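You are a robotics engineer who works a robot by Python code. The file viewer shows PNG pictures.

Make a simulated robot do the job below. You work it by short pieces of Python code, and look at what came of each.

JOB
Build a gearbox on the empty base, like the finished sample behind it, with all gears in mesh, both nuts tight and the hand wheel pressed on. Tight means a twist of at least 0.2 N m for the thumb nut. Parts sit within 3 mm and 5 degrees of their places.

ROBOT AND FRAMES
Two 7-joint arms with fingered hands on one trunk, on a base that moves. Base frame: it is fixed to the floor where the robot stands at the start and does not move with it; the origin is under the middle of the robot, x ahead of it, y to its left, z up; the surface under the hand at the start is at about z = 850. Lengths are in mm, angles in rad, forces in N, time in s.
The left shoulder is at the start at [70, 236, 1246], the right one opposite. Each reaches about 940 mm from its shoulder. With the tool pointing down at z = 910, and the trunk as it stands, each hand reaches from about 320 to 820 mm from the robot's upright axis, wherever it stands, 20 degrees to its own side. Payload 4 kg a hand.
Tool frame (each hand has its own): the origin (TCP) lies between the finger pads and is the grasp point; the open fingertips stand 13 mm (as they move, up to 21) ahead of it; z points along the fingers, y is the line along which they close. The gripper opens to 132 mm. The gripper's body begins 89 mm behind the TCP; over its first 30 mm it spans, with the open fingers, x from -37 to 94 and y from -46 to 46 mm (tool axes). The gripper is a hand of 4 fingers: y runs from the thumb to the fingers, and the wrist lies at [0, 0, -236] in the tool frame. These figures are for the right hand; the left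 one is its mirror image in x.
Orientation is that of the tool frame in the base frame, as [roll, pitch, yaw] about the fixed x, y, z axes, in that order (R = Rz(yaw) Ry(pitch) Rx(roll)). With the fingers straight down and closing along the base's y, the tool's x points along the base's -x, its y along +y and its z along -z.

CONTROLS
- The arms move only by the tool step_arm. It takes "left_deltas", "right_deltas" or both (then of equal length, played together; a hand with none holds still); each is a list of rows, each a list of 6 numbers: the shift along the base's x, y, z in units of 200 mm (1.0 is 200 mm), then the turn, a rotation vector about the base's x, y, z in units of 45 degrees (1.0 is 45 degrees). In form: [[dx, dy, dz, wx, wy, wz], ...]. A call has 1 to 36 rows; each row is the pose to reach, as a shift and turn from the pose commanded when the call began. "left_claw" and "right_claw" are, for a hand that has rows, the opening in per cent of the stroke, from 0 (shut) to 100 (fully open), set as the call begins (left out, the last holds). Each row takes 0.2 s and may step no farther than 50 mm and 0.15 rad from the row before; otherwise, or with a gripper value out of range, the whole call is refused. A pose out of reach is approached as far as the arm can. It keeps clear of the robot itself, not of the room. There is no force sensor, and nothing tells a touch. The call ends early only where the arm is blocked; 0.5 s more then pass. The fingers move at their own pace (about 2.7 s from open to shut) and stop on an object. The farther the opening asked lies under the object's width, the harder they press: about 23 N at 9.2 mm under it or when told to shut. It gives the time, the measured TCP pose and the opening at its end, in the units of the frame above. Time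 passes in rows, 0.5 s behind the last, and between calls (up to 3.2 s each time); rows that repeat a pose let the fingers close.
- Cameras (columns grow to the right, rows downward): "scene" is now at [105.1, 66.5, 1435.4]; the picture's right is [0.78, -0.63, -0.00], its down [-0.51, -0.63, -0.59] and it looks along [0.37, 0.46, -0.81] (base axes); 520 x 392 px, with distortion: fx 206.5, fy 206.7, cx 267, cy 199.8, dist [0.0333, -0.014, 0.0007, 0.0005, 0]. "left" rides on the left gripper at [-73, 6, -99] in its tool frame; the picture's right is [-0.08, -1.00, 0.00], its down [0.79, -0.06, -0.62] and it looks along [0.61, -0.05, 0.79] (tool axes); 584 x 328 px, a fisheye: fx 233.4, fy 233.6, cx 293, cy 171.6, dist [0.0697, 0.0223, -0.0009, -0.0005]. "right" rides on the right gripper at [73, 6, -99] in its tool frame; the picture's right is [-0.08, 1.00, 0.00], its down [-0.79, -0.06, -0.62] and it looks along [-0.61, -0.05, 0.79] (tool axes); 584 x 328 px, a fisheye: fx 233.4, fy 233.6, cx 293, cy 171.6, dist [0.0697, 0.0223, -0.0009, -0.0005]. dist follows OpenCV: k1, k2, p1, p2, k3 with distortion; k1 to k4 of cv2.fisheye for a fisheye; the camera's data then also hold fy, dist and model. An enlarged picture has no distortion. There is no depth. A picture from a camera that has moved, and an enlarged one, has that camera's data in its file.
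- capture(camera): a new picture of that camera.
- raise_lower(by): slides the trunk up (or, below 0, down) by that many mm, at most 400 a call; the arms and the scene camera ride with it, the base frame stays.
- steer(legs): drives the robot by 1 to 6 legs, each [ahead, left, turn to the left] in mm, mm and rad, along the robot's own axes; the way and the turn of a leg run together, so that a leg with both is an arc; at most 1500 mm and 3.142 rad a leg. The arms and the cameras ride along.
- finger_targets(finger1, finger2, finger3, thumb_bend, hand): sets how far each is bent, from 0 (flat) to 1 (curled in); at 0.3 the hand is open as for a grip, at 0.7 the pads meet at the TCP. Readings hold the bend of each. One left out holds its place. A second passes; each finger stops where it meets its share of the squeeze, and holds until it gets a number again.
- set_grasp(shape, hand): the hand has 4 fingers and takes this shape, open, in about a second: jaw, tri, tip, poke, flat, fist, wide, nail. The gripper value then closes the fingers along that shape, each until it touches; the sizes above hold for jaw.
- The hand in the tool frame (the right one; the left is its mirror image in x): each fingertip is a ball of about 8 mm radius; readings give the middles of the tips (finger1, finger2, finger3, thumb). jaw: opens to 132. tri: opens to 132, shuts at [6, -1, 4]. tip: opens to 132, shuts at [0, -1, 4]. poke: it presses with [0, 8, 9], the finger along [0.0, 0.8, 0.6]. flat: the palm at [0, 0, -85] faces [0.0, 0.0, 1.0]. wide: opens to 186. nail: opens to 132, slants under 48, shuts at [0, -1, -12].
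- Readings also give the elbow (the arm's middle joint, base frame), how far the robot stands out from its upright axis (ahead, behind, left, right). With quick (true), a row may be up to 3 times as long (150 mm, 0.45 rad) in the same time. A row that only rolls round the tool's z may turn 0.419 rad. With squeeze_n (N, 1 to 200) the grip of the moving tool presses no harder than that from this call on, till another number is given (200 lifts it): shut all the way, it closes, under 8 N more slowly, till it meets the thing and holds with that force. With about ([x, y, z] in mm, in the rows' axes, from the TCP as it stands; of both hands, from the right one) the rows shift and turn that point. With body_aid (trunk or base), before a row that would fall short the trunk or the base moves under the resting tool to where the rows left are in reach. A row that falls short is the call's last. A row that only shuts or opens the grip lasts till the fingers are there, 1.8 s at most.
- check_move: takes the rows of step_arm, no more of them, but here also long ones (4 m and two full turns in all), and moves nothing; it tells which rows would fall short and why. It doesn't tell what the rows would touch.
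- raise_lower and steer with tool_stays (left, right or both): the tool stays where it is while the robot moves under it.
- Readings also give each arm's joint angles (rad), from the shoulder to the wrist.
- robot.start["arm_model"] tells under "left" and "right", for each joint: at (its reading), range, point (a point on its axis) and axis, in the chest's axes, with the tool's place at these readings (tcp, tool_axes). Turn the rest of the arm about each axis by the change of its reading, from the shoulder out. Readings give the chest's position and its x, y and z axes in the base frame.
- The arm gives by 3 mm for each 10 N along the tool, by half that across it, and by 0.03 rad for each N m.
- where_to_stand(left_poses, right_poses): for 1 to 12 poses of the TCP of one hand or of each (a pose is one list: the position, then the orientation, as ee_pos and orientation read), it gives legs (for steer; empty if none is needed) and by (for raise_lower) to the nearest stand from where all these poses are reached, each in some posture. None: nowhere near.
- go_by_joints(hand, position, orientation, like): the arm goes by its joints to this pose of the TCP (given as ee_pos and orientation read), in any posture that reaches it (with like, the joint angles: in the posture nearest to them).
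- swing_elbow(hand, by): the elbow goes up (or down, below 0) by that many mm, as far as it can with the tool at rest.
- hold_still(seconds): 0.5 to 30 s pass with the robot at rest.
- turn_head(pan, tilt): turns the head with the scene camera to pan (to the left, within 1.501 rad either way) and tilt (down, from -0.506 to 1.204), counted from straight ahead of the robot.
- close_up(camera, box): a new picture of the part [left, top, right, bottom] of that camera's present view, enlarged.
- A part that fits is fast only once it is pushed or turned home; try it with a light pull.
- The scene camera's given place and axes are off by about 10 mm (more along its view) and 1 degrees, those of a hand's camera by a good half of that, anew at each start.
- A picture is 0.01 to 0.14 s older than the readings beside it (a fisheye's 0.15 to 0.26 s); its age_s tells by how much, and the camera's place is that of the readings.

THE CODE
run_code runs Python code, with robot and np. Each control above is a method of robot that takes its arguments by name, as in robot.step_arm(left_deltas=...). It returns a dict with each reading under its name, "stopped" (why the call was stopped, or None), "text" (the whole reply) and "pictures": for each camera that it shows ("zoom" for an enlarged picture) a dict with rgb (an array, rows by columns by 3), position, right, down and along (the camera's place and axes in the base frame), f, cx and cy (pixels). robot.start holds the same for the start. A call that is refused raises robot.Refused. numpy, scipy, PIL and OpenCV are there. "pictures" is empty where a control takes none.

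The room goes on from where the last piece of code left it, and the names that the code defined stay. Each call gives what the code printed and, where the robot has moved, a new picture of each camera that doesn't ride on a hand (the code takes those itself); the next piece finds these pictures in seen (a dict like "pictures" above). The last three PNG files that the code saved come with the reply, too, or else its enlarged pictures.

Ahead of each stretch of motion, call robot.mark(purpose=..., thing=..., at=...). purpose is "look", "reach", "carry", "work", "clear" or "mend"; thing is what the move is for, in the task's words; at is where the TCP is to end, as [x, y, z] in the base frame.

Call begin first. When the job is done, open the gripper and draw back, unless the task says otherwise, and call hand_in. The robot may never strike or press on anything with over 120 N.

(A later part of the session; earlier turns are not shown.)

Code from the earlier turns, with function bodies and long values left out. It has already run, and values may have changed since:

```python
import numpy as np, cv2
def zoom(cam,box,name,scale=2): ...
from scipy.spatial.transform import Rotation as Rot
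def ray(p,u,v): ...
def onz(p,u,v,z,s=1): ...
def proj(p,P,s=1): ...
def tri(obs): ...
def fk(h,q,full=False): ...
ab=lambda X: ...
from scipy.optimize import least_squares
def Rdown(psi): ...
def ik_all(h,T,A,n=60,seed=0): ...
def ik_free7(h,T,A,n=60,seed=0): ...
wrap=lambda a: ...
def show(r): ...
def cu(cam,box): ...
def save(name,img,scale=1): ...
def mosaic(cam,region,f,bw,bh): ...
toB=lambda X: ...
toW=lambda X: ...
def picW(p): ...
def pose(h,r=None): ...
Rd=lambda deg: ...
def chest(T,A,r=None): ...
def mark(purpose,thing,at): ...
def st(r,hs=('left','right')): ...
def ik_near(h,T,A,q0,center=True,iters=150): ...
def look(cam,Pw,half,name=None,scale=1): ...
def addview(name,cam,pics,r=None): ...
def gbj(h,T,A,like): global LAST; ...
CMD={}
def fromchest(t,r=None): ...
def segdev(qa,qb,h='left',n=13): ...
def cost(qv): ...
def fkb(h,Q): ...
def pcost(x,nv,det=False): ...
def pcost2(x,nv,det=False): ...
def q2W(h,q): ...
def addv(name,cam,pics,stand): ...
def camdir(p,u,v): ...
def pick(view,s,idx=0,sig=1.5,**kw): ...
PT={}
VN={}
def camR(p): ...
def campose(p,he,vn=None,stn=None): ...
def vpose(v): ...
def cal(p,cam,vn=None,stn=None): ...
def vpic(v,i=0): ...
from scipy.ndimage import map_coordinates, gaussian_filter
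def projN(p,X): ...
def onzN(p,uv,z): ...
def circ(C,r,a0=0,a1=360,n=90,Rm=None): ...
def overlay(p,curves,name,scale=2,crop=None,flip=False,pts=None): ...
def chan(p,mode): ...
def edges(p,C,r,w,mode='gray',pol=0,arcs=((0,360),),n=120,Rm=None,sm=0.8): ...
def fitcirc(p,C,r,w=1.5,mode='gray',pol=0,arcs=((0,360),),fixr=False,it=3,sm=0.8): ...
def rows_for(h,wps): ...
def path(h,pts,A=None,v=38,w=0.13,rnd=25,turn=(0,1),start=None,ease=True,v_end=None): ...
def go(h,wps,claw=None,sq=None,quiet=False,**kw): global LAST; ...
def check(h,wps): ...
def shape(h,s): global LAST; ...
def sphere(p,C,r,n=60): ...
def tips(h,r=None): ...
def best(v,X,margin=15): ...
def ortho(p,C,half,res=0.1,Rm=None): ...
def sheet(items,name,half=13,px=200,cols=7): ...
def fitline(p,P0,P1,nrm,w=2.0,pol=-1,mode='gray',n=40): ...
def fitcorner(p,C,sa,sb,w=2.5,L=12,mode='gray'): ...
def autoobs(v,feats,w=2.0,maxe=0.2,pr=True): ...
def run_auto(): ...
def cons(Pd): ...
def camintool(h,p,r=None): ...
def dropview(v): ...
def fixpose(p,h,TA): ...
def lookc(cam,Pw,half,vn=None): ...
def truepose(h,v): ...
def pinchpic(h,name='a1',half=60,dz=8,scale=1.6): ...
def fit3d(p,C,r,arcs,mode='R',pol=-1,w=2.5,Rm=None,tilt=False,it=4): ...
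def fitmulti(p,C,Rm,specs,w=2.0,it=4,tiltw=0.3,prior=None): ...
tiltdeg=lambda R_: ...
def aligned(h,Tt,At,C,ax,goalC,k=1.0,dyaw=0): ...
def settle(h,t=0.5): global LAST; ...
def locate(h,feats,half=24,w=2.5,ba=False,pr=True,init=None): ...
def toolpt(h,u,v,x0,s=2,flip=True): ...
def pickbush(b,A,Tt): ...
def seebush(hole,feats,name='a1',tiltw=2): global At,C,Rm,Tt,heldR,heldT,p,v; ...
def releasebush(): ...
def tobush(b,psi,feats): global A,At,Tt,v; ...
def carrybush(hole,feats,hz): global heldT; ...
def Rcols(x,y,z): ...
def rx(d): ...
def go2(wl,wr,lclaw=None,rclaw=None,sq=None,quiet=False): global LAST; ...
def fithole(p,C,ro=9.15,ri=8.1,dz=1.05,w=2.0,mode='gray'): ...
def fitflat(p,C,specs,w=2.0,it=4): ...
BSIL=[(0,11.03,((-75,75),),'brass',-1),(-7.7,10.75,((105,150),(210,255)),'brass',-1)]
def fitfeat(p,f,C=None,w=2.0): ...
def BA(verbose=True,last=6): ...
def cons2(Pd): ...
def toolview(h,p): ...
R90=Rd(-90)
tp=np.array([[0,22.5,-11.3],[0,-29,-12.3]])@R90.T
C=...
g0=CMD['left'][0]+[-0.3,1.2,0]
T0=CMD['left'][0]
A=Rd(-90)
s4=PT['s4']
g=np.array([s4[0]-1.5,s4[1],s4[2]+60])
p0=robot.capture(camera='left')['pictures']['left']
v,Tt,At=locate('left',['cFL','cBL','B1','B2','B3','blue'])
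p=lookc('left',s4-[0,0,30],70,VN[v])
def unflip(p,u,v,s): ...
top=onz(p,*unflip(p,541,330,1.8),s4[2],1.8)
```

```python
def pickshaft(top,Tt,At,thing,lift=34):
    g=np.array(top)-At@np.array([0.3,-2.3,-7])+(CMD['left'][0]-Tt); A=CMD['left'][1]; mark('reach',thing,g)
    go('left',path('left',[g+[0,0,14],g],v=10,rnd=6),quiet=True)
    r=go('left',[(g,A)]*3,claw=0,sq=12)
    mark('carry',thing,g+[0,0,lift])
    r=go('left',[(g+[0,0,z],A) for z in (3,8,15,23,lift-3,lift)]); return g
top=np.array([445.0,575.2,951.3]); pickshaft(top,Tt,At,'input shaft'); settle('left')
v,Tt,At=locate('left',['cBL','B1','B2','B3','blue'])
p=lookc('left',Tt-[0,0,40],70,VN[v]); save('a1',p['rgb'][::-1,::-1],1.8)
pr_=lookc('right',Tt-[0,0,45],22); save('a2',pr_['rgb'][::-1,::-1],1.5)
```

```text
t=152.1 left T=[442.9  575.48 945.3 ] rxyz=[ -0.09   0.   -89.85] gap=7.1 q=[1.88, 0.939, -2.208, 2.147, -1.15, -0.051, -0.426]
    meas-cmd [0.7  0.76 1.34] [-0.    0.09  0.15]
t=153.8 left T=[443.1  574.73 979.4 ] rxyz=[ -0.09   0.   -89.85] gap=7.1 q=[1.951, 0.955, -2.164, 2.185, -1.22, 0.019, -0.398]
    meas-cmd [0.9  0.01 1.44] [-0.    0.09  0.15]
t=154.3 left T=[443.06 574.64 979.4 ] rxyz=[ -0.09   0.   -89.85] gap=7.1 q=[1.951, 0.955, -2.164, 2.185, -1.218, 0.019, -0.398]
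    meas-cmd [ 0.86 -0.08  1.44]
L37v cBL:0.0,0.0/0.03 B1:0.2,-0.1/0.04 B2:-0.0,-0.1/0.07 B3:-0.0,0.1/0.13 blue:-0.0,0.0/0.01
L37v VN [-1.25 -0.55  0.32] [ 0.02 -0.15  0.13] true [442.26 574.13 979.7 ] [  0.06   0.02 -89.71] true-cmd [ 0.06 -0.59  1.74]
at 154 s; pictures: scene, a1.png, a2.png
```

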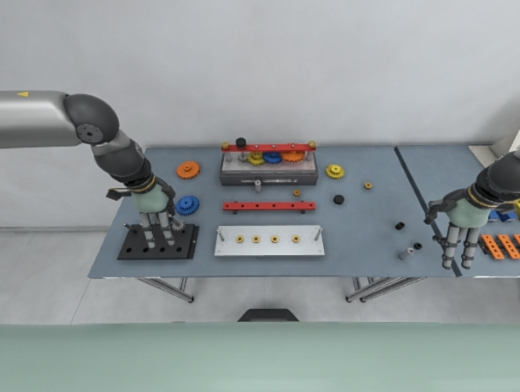

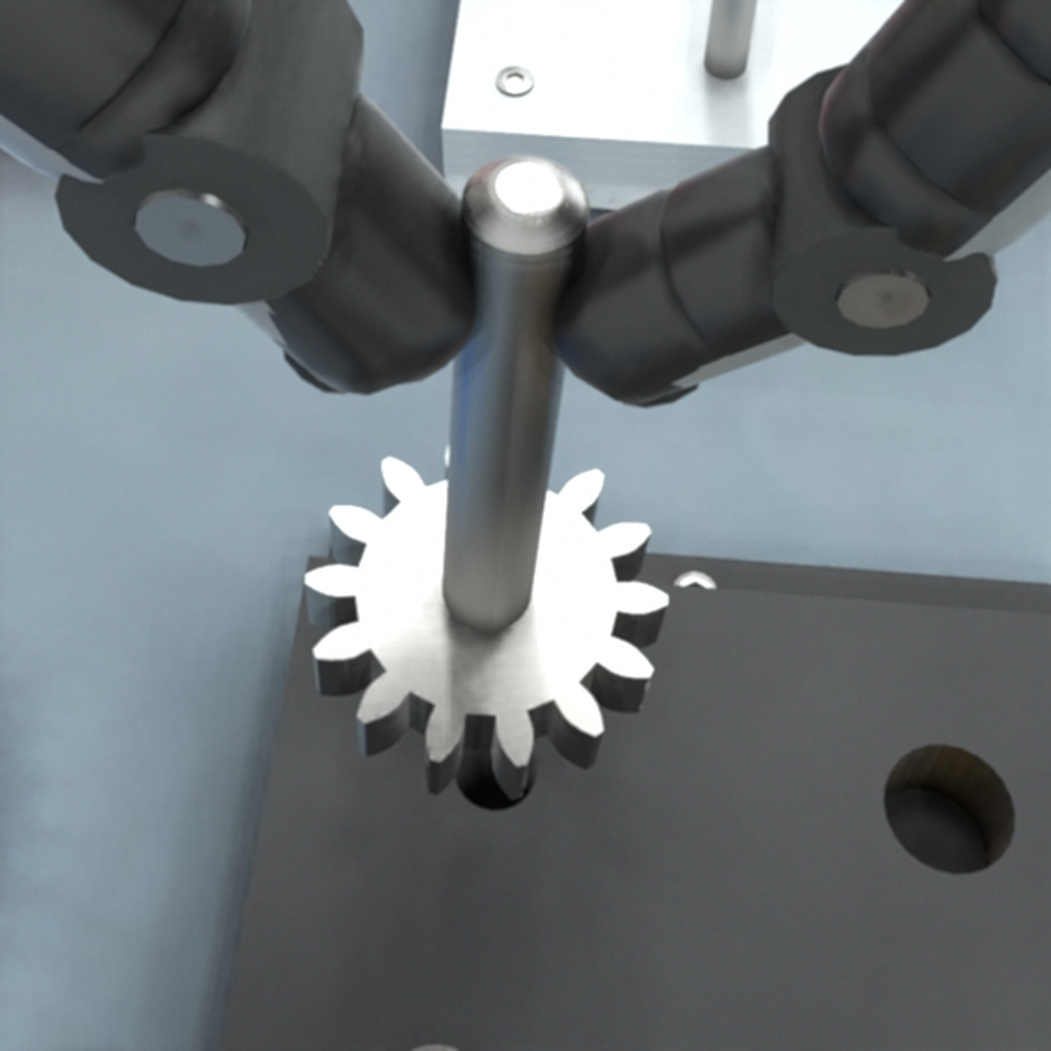

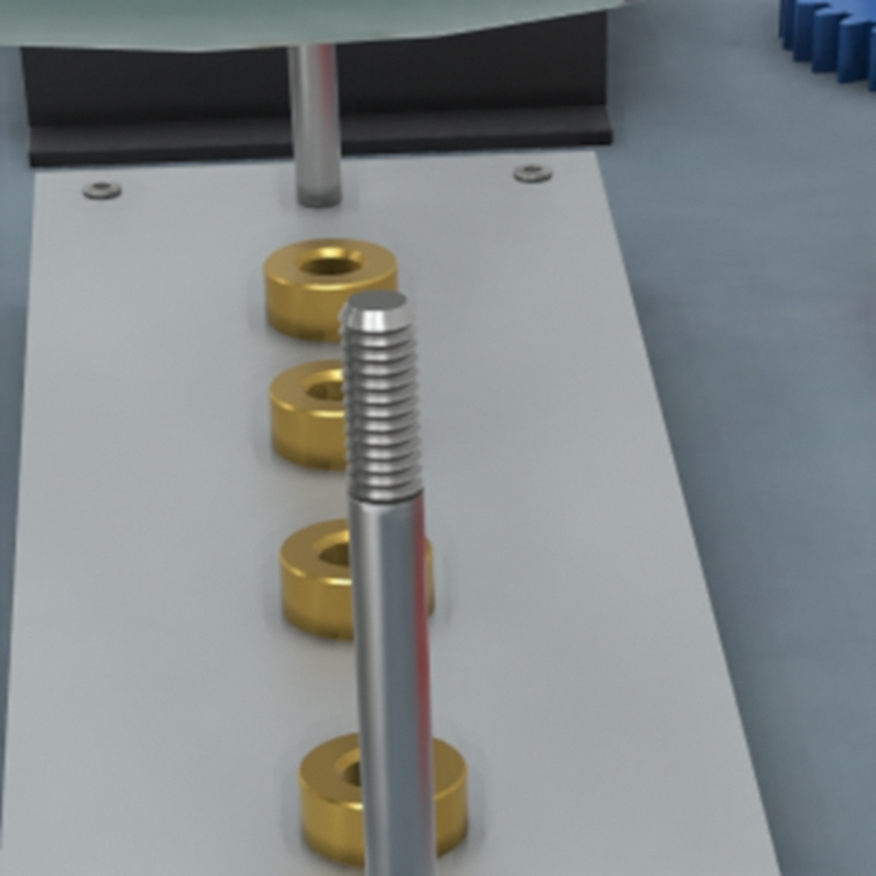

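```python
def gearprof(N,m=2.5,thick=3.1,npts=5):
    rp=N*m/2; ra=rp+m; rf=rp-1.25*m; rb=rp*np.cos(np.radians(20)); inv=lambda r:(lambda a:np.tan(a)-a)(np.arccos(min(1,rb/r)))
    rs=np.linspace(rf+0.5,ra-0.3,npts); half=[thick/2/rp+inv(rp)-inv(r) for r in rs]; P_=[];Nn=[]
    for k in range(N):
        t0=2*np.pi*k/N
        for sg in (1,-1):
            pts=np.array([[r*np.cos(t0+sg*h),r*np.sin(t0+sg*h)] for r,h in zip(rs,half)]); tg=np.gradient(pts,axis=0); tg/=np.linalg.norm(tg,axis=1)[:,None]
            P_+=list(pts); Nn+=list(sg*np.c_[-tg[:,1],tg[:,0]])
        for r,t in ((ra,t0),(rf,t0+np.pi/N)):
            for _ in range(2): P_.append([r*np.cos(t),r*np.sin(t)]); Nn.append([np.cos(t),np.sin(t)])
    return np.c_[np.array(P_),np.zeros(len(P_))],np.c_[np.array(Nn),np.zeros(len(P_))]
def gearphase(p,C,N,mode='gray',Rm=np.eye(3),arc=None):
    t=np.linspace(0,2*np.pi,N*24,endpoint=False); G=chan(p,mode); z=0
    for r in (N*1.25+0.2,N*1.25+1.2):
        uv=projN(p,C+np.c_[r*np.cos(t),r*np.sin(t),0*t]@Rm.T); I=map_coordinates(G,[uv[:,1],uv[:,0]],order=1)
        I=I-gaussian_filter(I,24,mode='wrap'); wgt=1 if arc is None else (np.abs(wrap(t-np.radians(arc[0])))<np.radians(arc[1]))
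        z+=(I*wgt*np.exp(1j*N*t)).sum()
    return np.angle(z)/N
def fitgear(p,C,N,ph=None,mode='gray',pol=-1,w=1.2,freez=False,tilt=False,arc=None,Rm=np.eye(3),it=4):
    C=np.array(C,float); ph=gearphase(p,C,N,mode,Rm,arc) if ph is None else ph; P_,Nn=gearprof(N); G=gaussian_filter(chan(p,mode),0.7); rv=np.zeros(2); off=0
    Rof=lambda ph,rv:Rot.from_rotvec([*rv,0]).as_matrix()@Rm@Rot.from_euler('z',ph).as_matrix()
    for i in range(it):
        R_=Rof(ph,rv); ww=max(0.5,w*0.65**i); rs=np.linspace(-ww,ww,21); X=C+P_@R_.T; Nw=Nn@R_.T
        uv=projN(p,(X[:,None]+rs[None,:,None]*Nw[:,None]).reshape(-1,3)); I=map_coordinates(G,[uv[:,1],uv[:,0]],order=1).reshape(len(X),-1)
        g=np.gradient(I,axis=1); g=gaussian_filter(pol*g if pol else np.abs(g),(0,1)); k=g.argmax(1); S=g.max(1); ok=(k>0)&(k<20)&(S>0.35*np.median(S))&(S>0)
        if arc is not None: ok&=np.abs(wrap(np.arctan2(P_[:,1],P_[:,0])+ph-np.radians(arc[0])))<np.radians(arc[1])
        E=uv.reshape(len(X),-1,2)[np.arange(len(X)),k][ok]; D=np.outer((E[:,0]-p['cx'])/p['f'],p['right'])+np.outer((E[:,1]-p['cy'])/p['f'],p['down'])+p['along']; z0=C[2]
        def f(x):
            R2=Rof(x[3],x[4:6]); n=R2[:,2]; Y=p['position']+D*(((x[:3]-p['position'])@n)/(D@n))[:,None]
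            return np.r_[(((Y-x[:3])@R2-P_[ok])*Nn[ok]).sum(1)-x[6],x[4:6]*(1 if tilt else 1e4),(x[2]-z0)*(0.01 if freez else 1e3),x[6]*0.5]
        s=least_squares(f,np.r_[C,ph,rv,off],loss='cauchy',f_scale=0.15,x_scale=[1,1,1,.03,.03,.03,.3]); C=s.x[:3]; ph=s.x[3]; rv=s.x[4:6]; off=s.x[6]
    R_=Rof(ph,rv)
    return dict(C=C,ph=np.degrees(ph)%(360/N),R=R_,err=float(np.median(np.abs(s.fun))),n=int(ok.sum()),off=float(off),curve=C+P_@R_.T,E=E)
top=onz(p,*unflip(p,528,187,1.8),Tt[2]+5.6,1.8); c0=onz(p,*unflip(p,487,597,1.8),top[2]-70.3,1.8); print(top-Tt,c0-top)
G=fitgear(p,c0,14,freez=True,tilt=True); print(G['C']-top,G['ph'],tiltdeg(G['R']),G['err'],G['n'],G['off'])
overlay(p,[G['curve']],'a1',1.8,flip=True)
```

```text
[-0.3  -2.92  5.6 ] [  3.96   1.65 -70.3 ]
[  3.94   2.03 -67.37] 2.9074837824095034 [-3.17 -0.29] 0.031488739711252905 168 0.2697528865510617
at 154 s; pictures: a1.png
```

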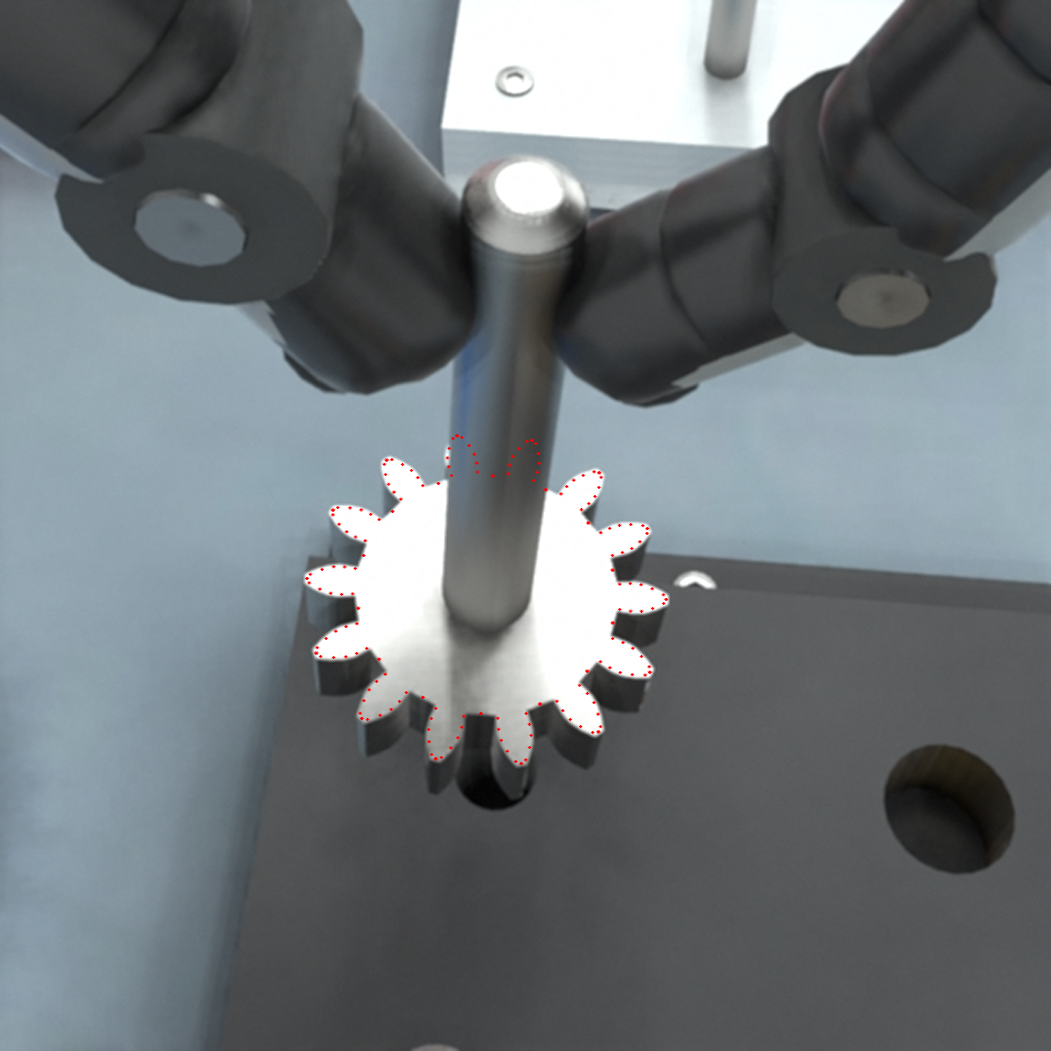

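```python
pinT=At.T@(G['C']-Tt); pinR=At.T@G['R']; ax=G['R'][:,2].copy(); ax[1]=-0.003; ax/=np.linalg.norm(ax)
g,Ag=aligned('left',Tt,At,G['C'],ax,PT['B1']+[0,0,38]); g=g+[-0.8,-0.5,0]; mark('carry','input shaft',g); print(g)
w=path('left',[[460,520,988],[458,425,986],g+[0,0,6],g],Ag,v=24,rnd=30,turn=(0,0.6))
go('left',w,quiet=True); settle('left')
v,Tt,At=locate('left',['B2','B3','B4','cFL','cBL','cBR'])
p=lookc('left',Tt-[0,0,50],60,VN[v])
R0=At@pinR; G=fitgear(p,Tt+At@pinT,14,freez=True,tilt=True); print('pinion-B1',G['C']-PT['B1'],'in tool',At.T@(G['C']-Tt),pinT,G['ph'],tiltdeg(G['R']),G['err'],G['n'],G['off'])
overlay(p,[G['curve'],circ(PT['B1'],11)],'a1',1.6,flip=True)
pr_=lookc('right',PT['B1']+[0,0,-10],22); save('a2',pr_['rgb'][::-1,::-1],1.5)
ps=lookc('scene',PT['B1'],43); save('a3',ps['rgb'],2)
```

```text
[414.29 387.8  975.2 ]
t=157.4 left T=[413.62 387.63 975.5 ] rxyz=[ -3.01  -0.29 -90.13] gap=7.0 q=[1.815, 0.433, -1.988, 2.14, -1.178, 0.075, 0.093]
    meas-cmd [-0.67 -0.18  0.3 ]
L38v B2:-0.0,0.0/0.08 B3:-0.4,0.0/0.08 B4:0.0,-0.6/0.14 cFL:0.1,0.0/0.01 cBL:0.0,-0.0/0.00 cBR:0.0,0.1/0.06
L38v VN [ 0.6   0.89 -0.19] [-0.05 -0.07  0.04] true [414.4  388.43 975.38] [ -2.95  -0.33 -90.09] true-cmd [0.11 0.62 0.18]
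pinion-B1 [-0.09  0.55 35.91] in tool [ 0.88 -4.08 62.27] [ 0.93 -3.57 61.77] 2.86604519475131 [-0.75 -0.1 ] 0.05188129136941641 141 0.2536613091249382
at 157 s; pictures: scene, a1.png, a2.png, a3.png
```

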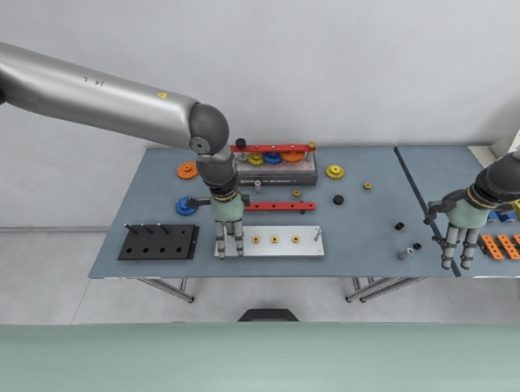

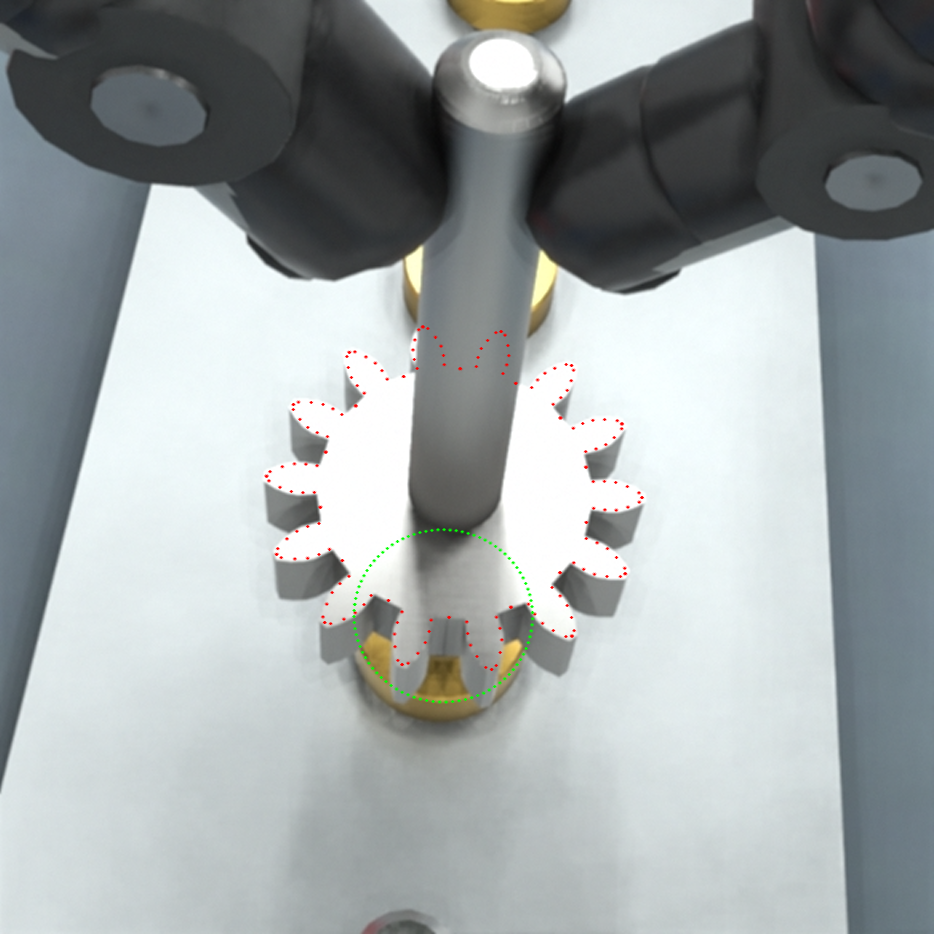

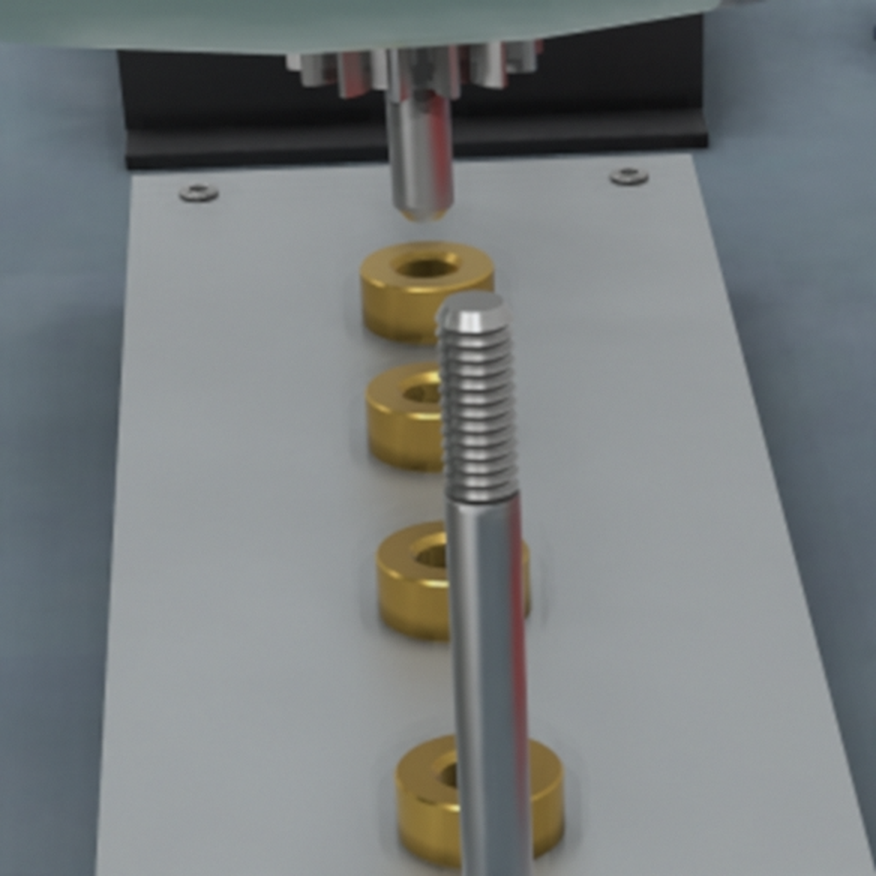

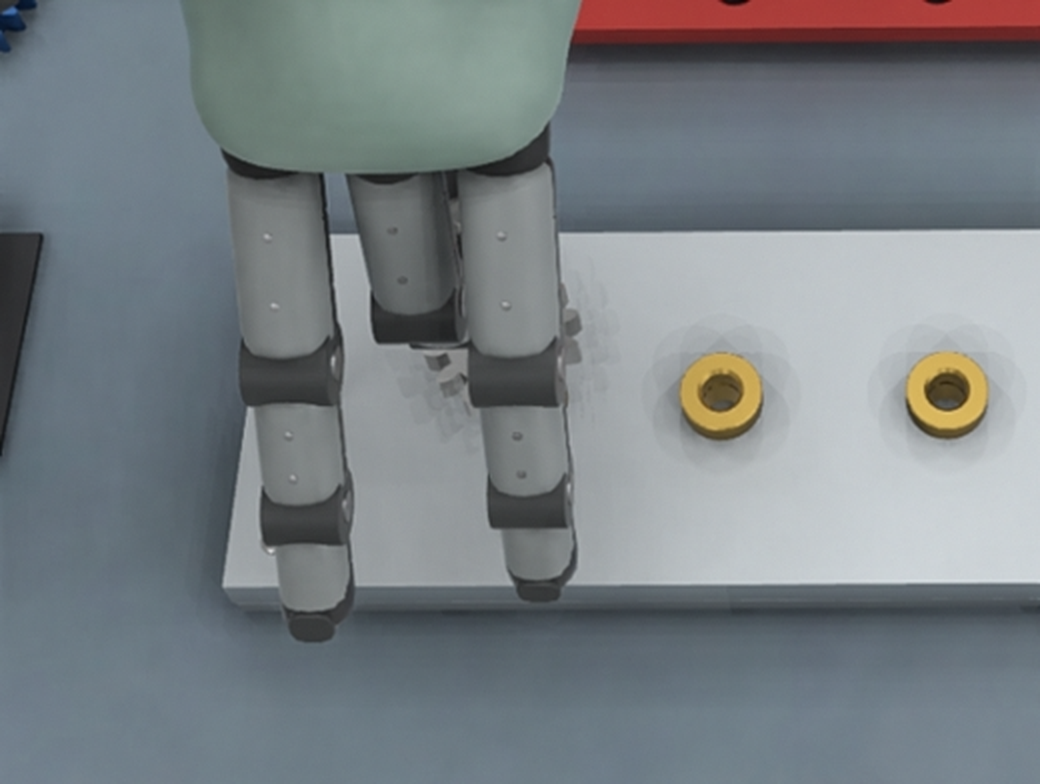

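```python
q=pr_; s=1.5
def hgt(q,uv,ref_uv,ref,dy=0):
    # height of an image point over the reference, on the upright plane through the reference (moved by dy along b)
    out=[]
    for (u,v_),bb in ((ref_uv,ref[1]),(uv,ref[1]+dy)):
        o,d=ray(q,*((np.array(unflip(q,u,v_,s))+.5)/s-.5)); out.append(o+d*(bb-o[1])/d[1])
    return out[1]-out[0]
print('foot',hgt(q,(424,214),(428,267),PT['B1'])); print('pinion bottom front',hgt(q,(398,100),(428,267),PT['B1'],-19.5),hgt(q,(449,97),(428,267),PT['B1'],-19.5)); print('flange bottom front',hgt(q,(428,341),(428,267),PT['B1'],-11))
```

```text
foot [-0.21  0.    7.37]
pinion bottom front [ -3.64 -19.5   28.14] [  4.14 -19.5   28.29]
flange bottom front [ -0.81 -11.    -6.92]
at 157 s; pictures: none, as the robot has not moved
```

```python
d=np.mean([fitflat(ps,PT[k],BSIL,2.5)[0]-PT[k] for k in ('B2','B3')],0); print('scene offset',d)
P_,_=gearprof(14); cur=lambda db,dz:G['C']+d+[0,db,dz]+P_@G['R'].T
im=overlay(ps,[cur(0,0)],'a1',5,crop=(195,125,315,215))
```

```text
numpy/_core/fromnumeric.py:3860: RuntimeWarning: Mean of empty slice.
  return _methods._mean(a, axis=axis, dtype=dtype,
numpy/_core/_methods.py:144: RuntimeWarning: invalid value encountered in scalar divide
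  ret = ret.dtype.type(ret / rcount)
Traceback (most recent call last):
  File "code95", line 2, in <module>
    d=np.mean([fitflat(ps,PT[k],BSIL,2.5)[0]-PT[k] for k in ('B2','B3')],0); print('scene offset',d)
               ~~~~~~~^^^^^^^^^^^^^^^^^^^
  File "code72", line 20, in fitflat
    E,S=edges(p,C+[0,0,dz],r,max(w*0.55**i,0.6),mode,pol,[(a+a0,b+a0) for a,b in arcs],n=150); E=E[S>0.3*np.median(S)]; Xs.append(onzN(p,E,C[2]+dz)[:,:2]); rs+=[r]*len(E)
                                                                                                                                  ~~~~^^^^^^^^^^^^^
  File "code26", line 7, in onzN
    uv=np.atleast_2d(uv); d=np.outer((uv[:,0]-p['cx'])/p['f'],p['right'])+np.outer((uv[:,1]-p['cy'])/p['f'],p['down'])+p['along']
                                      ~~^^^^^
IndexError: index 0 is out of bounds for axis 1 with size 0
at 157 s; pictures: none, as the robot has not moved
```

```python
def scenepic(Pw,feats,half=43,pr=True):
    """enlarged scene picture, its pose shifted so that the map's features fit"""
    ps=lookc('scene',Pw,half); bestq=(9,None)
    for s0 in [(0,0),(3,0),(-3,0),(0,3),(0,-3),(3,3),(-3,-3),(3,-3),(-3,3),(6,0),(-6,0),(0,6),(0,-6)]:
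        try:
            o=[fitfeat(ps,f,PT[f]+[*s0,0],2.0) for f in feats]; D=np.array([c-PT[f] for (c,e),f in zip(o,feats)]); sc=np.mean([e for c,e in o])+D.std(0).sum()
            if sc<bestq[0]: bestq=(sc,D.mean(0))
            if sc<0.35: break
        except Exception: pass
    ps['position']=ps['position']-bestq[1]
    if pr: print('scene shift',bestq[1],'score %.2f'%bestq[0])
    return ps
ps=scenepic(PT['B1'],['B2','B3'])
P_,_=gearprof(14)
im=overlay(ps,[G['C']+P_@G['R'].T,circ(PT['B2'],11)],'a1',5,crop=(195,125,395,235))
```

```text
scene shift [-0.62  2.94  0.  ] score 0.73
at 157 s; pictures: a1.png
```

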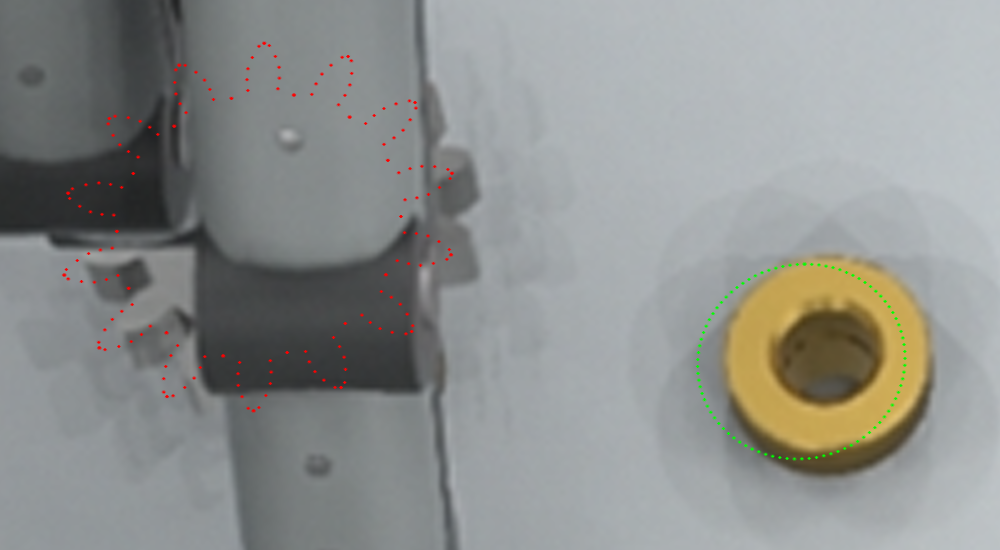

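```python
g0=CMD['left'][0]+[0.1,-1.3,0]; Ag=CMD['left'][1]; mark('work','input shaft',g0-[0,0,29])
go('left',[(g0-[0,0,z],Ag) for z in (2,5,8,11,15,19,23,26,28.5)]); settle('left')
v,Tt,At=locate('left',['B2','B3','cFL','cBL','cBR'])
p=lookc('left',Tt-[0,0,50],60,VN[v])
G=fitgear(p,Tt+At@pinT,14,freez=True,tilt=True); print('pinion-B1',G['C']-PT['B1'],'in tool',At.T@(G['C']-Tt),G['ph'],tiltdeg(G['R']),G['err'],G['n'],G['off'])
overlay(p,[G['curve'],circ(PT['B1'],11)],'a1',1.3,flip=True)
pr_=lookc('right',PT['B1']+[0,0,-10],22); save('a2',pr_['rgb'][::-1,::-1],1.3)
```

```text
t=159.4 left T=[415.05 386.2  947.9 ] rxyz=[ -3.19  -0.4  -90.07] gap=7.2 q=[1.758, 0.417, -2.019, 2.101, -1.154, 0.016, 0.068]
    meas-cmd [ 0.66 -0.31  1.2 ] [-0.23  0.01 -0.08]
t=159.9 left T=[415.05 386.2  948.  ] rxyz=[ -3.19  -0.4  -90.07] gap=7.2 q=[1.758, 0.417, -2.019, 2.101, -1.154, 0.016, 0.066]
    meas-cmd [ 0.66 -0.31  1.3 ]
L39v B2:-0.2,-0.8/0.28! B3:-0.4,-0.1/0.09 cFL:0.1,0.0/0.01 cBL:-0.0,0.0/0.00 cBR:0.0,0.0/0.06
L39v VN [ 0.5   1.11 -0.07] [-0.01 -0.01 -0.05] true [415.5  387.29 947.94] [ -3.18  -0.41 -90.12] true-cmd [1.11 0.78 1.24]
pinion-B1 [ 0.57 -0.53  9.5 ] in tool [ 0.74 -3.85 61.25] 2.9597835686336924 [-0.42 -0.05] 0.05165896044589749 161 0.2430458133024702
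at 160 s; pictures: scene, a1.png, a2.png
```

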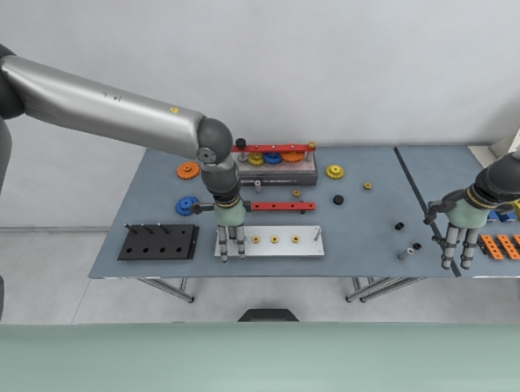

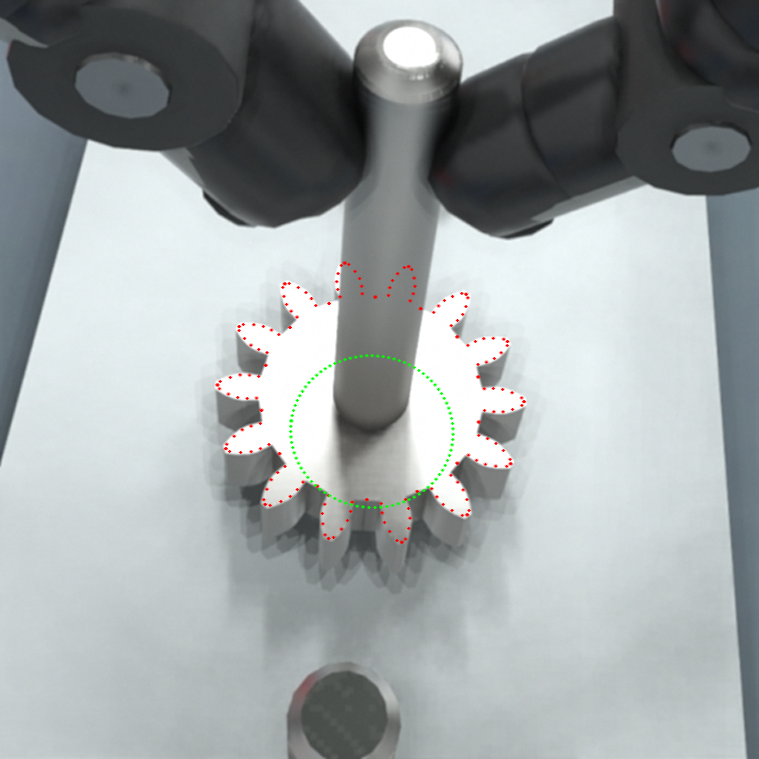

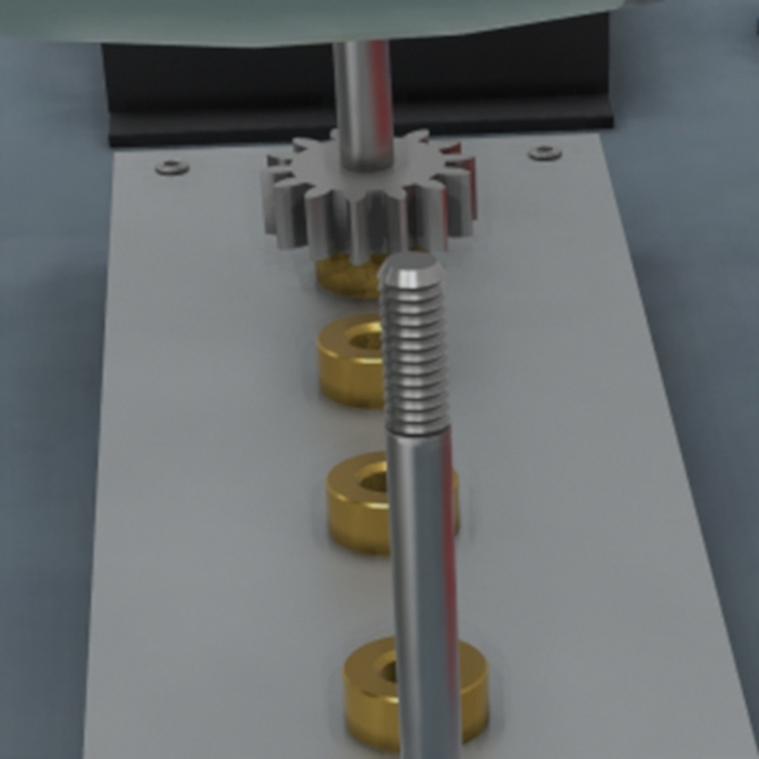

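```python
def releaseshaft(thing,claw=20):
    T0,Ag=CMD['left']; mark('clear',thing,T0+[0,0,35])
    go('left',[(T0+[0,0,.6],Ag),(T0+[0,0,1.2],Ag),(T0+[0,0,2.5],Ag)],claw=claw,quiet=True)
def toshaft(s,feats):
    global v,Tt,At,p
    T0=CMD['left'][0]; A=Rd(-90); g=PT[s]-A@np.array([0.3,-2.3,0])+[-.5,-.5,20]; mark('reach','shaft',g)
    go('left',path('left',[[T0[0],T0[1],985],[g[0],g[1]-10,982],g],A,v=40,rnd=25,turn=(0.2,0.8)),quiet=True); settle('left')
    v,Tt,At=locate('left',feats)
    p=lookc('left',PT[s]-[0,0,22],65,VN[v])
    overlay(p,[circ(PT[s],2.6),circ(PT[s]-[0,0,3],5),circ([PT[s][0],PT[s][1],PT['h1'][2]-.3],5)],'a1',1.8,flip=True)
releaseshaft('input shaft'); toshaft('s3',['cBL','B2','B3','blue','orange'])
```

```text
t=165.0 left T=[445.24 628.45 956.8 ] rxyz=[ -0.21  -0.23 -90.13] gap=28.2 q=[1.906, 1.093, -2.194, 2.11, -1.213, -0.028, -0.609]
    meas-cmd [2.55 0.8  2.95]
L40v cBL:0.2,0.1/0.04 B2:0.1,-0.2/0.06 B3:-0.1,0.1/0.06 blue:-0.0,-0.2/0.01 orange:-0.0,0.1/0.07
L40v VN [-2.57  0.45 -0.23] [ 0.   -0.21  0.03] true [443.09 628.9  956.59] [  0.01  -0.23 -90.11] true-cmd [0.4  1.26 2.74]
at 165 s; pictures: scene, a1.png
```

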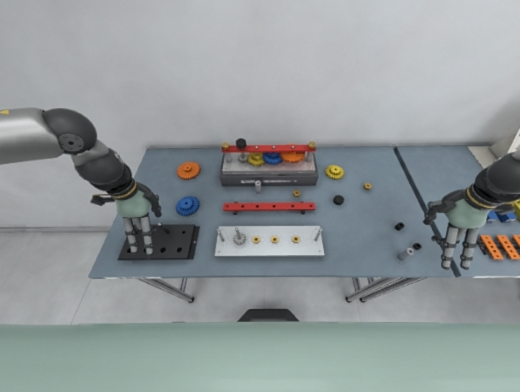

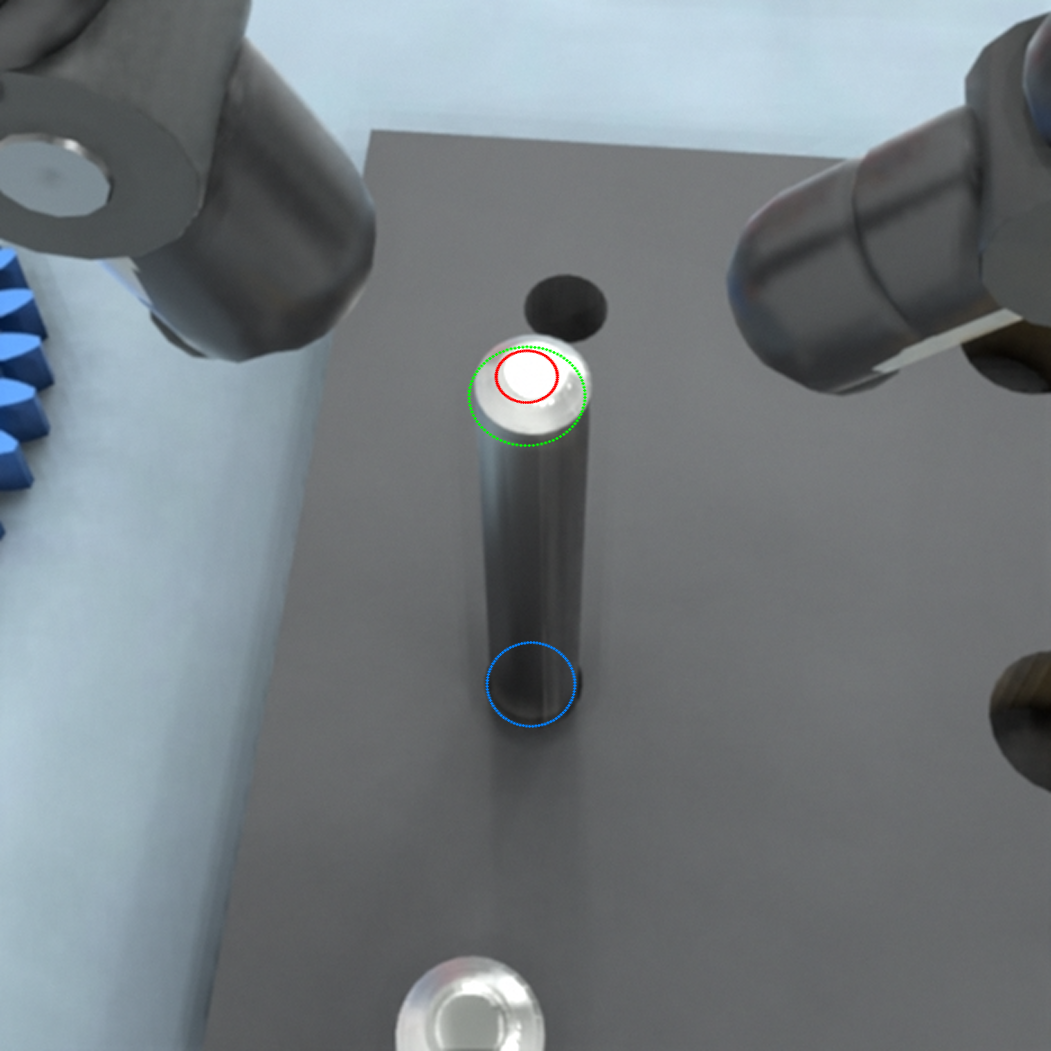

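```python
def cylfit(p,top,foot,r=5.0,w=2.0,t0=0.25,t1=0.9):
    """side edges of a cylinder: gives the plane through the camera that holds its axis"""
    top=np.array(top,float); foot=np.array(foot,float); G=[gaussian_filter(p['rgb'][...,c].astype(float),0.8) for c in range(3)]; rs=np.linspace(-w,w,41); D=[]
    for t in np.linspace(t0,t1,30):
        X=top+(foot-top)*t; e=np.cross(foot-top,X-p['position']); e/=np.linalg.norm(e); o=[]
        for sg in (1,-1):
            uv=projN(p,X+np.outer(sg*(r+rs),e)); g=sum(np.gradient(map_coordinates(Gc,[uv[:,1],uv[:,0]],order=1))**2 for Gc in G); k=int(np.argmax(gaussian_filter(g,1))); o.append(sg*(r+rs[k]))
        D.append((t,(o[0]+o[1])/2,(o[0]-o[1])/2))
    D=np.array(D); ok=np.abs(D[:,2]-r)<0.5; s=least_squares(lambda x:x[0]+x[1]*D[ok,0]-D[ok,1],[0,0],loss='cauchy',f_scale=.1)
    return top+e*s.x[0], foot+e*(s.x[0]+s.x[1]), float(np.median(D[ok,2])), int(ok.sum())
def seeshaft(B,feats):
    global v,Tt,At,p,pr_,tp,ft
    v,Tt,At=locate('left',feats)
    p=lookc('left',Tt-[0,0,40],60,VN[v]); tp=Tt+At@shT; ft=Tt+At@shF
    for w in (5,2,1): tp,ft,rr,n=cylfit(p,tp,ft,w=w)
    print('top-B',tp-PT[B],'foot-B',ft-PT[B],'r',round(rr,2),n)
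    ax=(tp-ft)/80; Rm=Rot.from_rotvec(np.cross([0,0,1],ax)).as_matrix()
    overlay(p,[circ(tp,2.5,Rm=Rm),circ(ft+3*ax,5,Rm=Rm),circ(PT[B],11),circ(PT[B]+[0,0,.5],6.2)],'a1',1.8,flip=True)
    pr_=lookc('right',PT[B]+[0,0,10],22); save('a2',pr_['rgb'][::-1,::-1],1.3)
def carryshaft(B,tilt=0):
    global shT,shF
    T0=CMD['left'][0]; Ag=Rot.from_euler('y',tilt,degrees=True).as_matrix()@Rd(-90)
    shT=np.array([0.8,-1.0,-7.5]); shF=shT+[0,-80*np.sin(np.radians(tilt)),80]
    g=PT[B]+[0,0,8]-Ag@shF-[0.6,0.7,0.7]; mark('carry','shaft',g)
    go('left',path('left',[[450,T0[1]-25,986],[450,g[1]+25,986],g+[0,0,8],g],Ag,v=30,rnd=22,turn=(0,0.6)),quiet=True); settle('left')
top=PT['s3']+[-.45,0,.9]; pickshaft(top,Tt,At,'shaft',lift=30)
Tl,Al=pose('left'); pl=lookc('left',Tl-[0,0,40],60); pt=toolview('left',pl); tp=R90@[0.8,-1.5,-7.5]; ft=R90@[0.8,-4,72.5]
for w in (5,2,1): tp,ft,rr,n=cylfit(pt,tp,ft,w=w)
print(R90.T@tp,R90.T@ft,rr,n); overlay(pt,[circ(tp,2.5),circ(ft+[0,0,3],5)],'a1',1.8,flip=True)
```

```text
t=168.3 left T=[443.09 627.35 925.7 ] rxyz=[ -0.21  -0.23 -90.13] gap=6.8 q=[1.827, 1.082, -2.19, 2.08, -1.166, -0.077, -0.628]
    meas-cmd [0.74 0.48 0.69] [-0.23  0.21 -0.13]
t=170.1 left T=[442.3  628.04 955.5 ] rxyz=[ -0.21  -0.23 -90.13] gap=6.8 q=[1.887, 1.103, -2.154, 2.115, -1.239, -0.028, -0.607]
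    meas-cmd [-0.04  1.17  0.49] [-0.23  0.21 -0.13]
[ 0.87 -0.28 -7.46] [ 0.82 -3.63 72.51] 4.95 28
at 170 s; pictures: scene, a1.png
```

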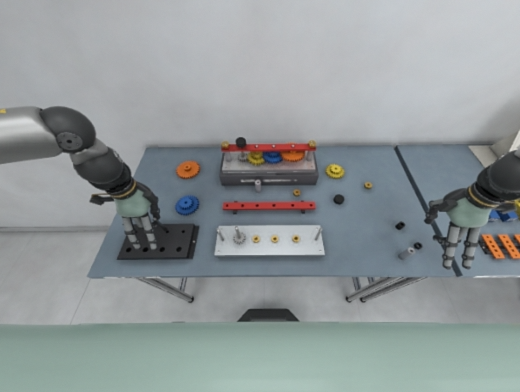

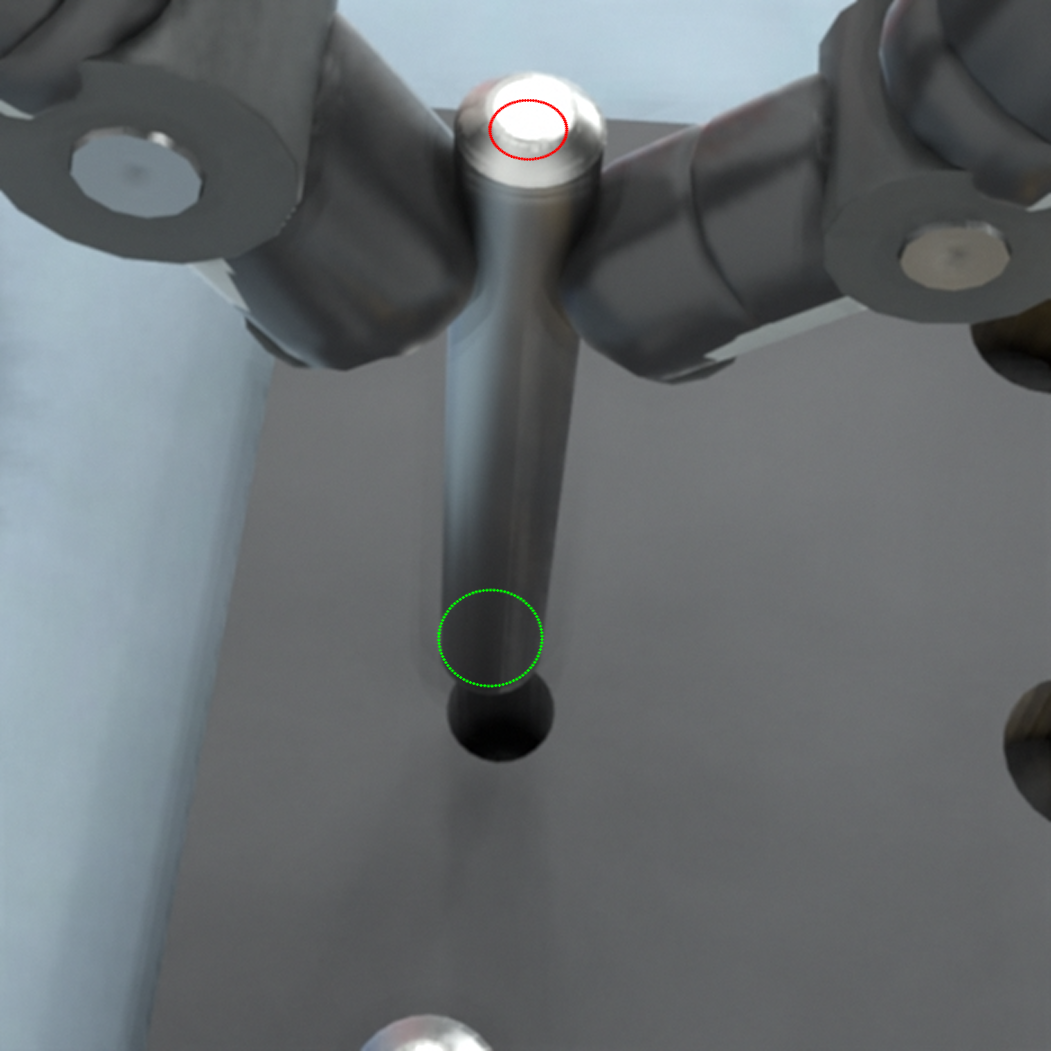

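```python
def carryshaft(B,tT,fT):
    global shT,shF
    shT,shF=np.array(tT,float),np.array(fT,float); T0=CMD['left'][0]; A0=Rd(-90); ax=A0@(shT-shF); ax/=np.linalg.norm(ax)
    rv=np.cross(ax,[0,0,1]); Ag=Rot.from_rotvec(rv).as_matrix()@A0
    g=PT[B]+[0,0,8]-Ag@shF-[0.6,0.7,0.7]; mark('carry','shaft',g)
    go('left',path('left',[[450,T0[1]-25,986],[450,g[1]+28,986],g+[0,0,10],g],Ag,v=30,rnd=22,turn=(0,0.6)),quiet=True); settle('left')
carryshaft('B2',[1.0,-0.2,-9.2],[-0.4,-3.55,70.8]); seeshaft('B2',['B3','B4','cFR','cBR'])
```

```text
t=173.8 left T=[413.89 335.33 954.5 ] rxyz=[ -2.38  -1.09 -90.25] gap=6.8 q=[1.723, 0.298, -1.932, 2.044, -1.196, 0.023, 0.143]
    meas-cmd [-0.11  0.83 -0.72]
L41v B3:-0.2,0.0/0.19 B4:0.1,-0.2/0.11 cFR:-0.0,0.1/0.07 cBR:-0.0,0.0/0.04
L41v VN [ 0.89  1.23 -1.65] [-0.29  0.04 -0.03] true [414.66 336.05 953.26] [ -2.42  -1.38 -90.28] true-cmd [ 0.66  1.55 -1.96]
top-B [-0.08  0.91 85.43] foot-B [0.38 0.39 5.35] r 4.93 28
at 174 s; pictures: scene, a1.png, a2.png
```

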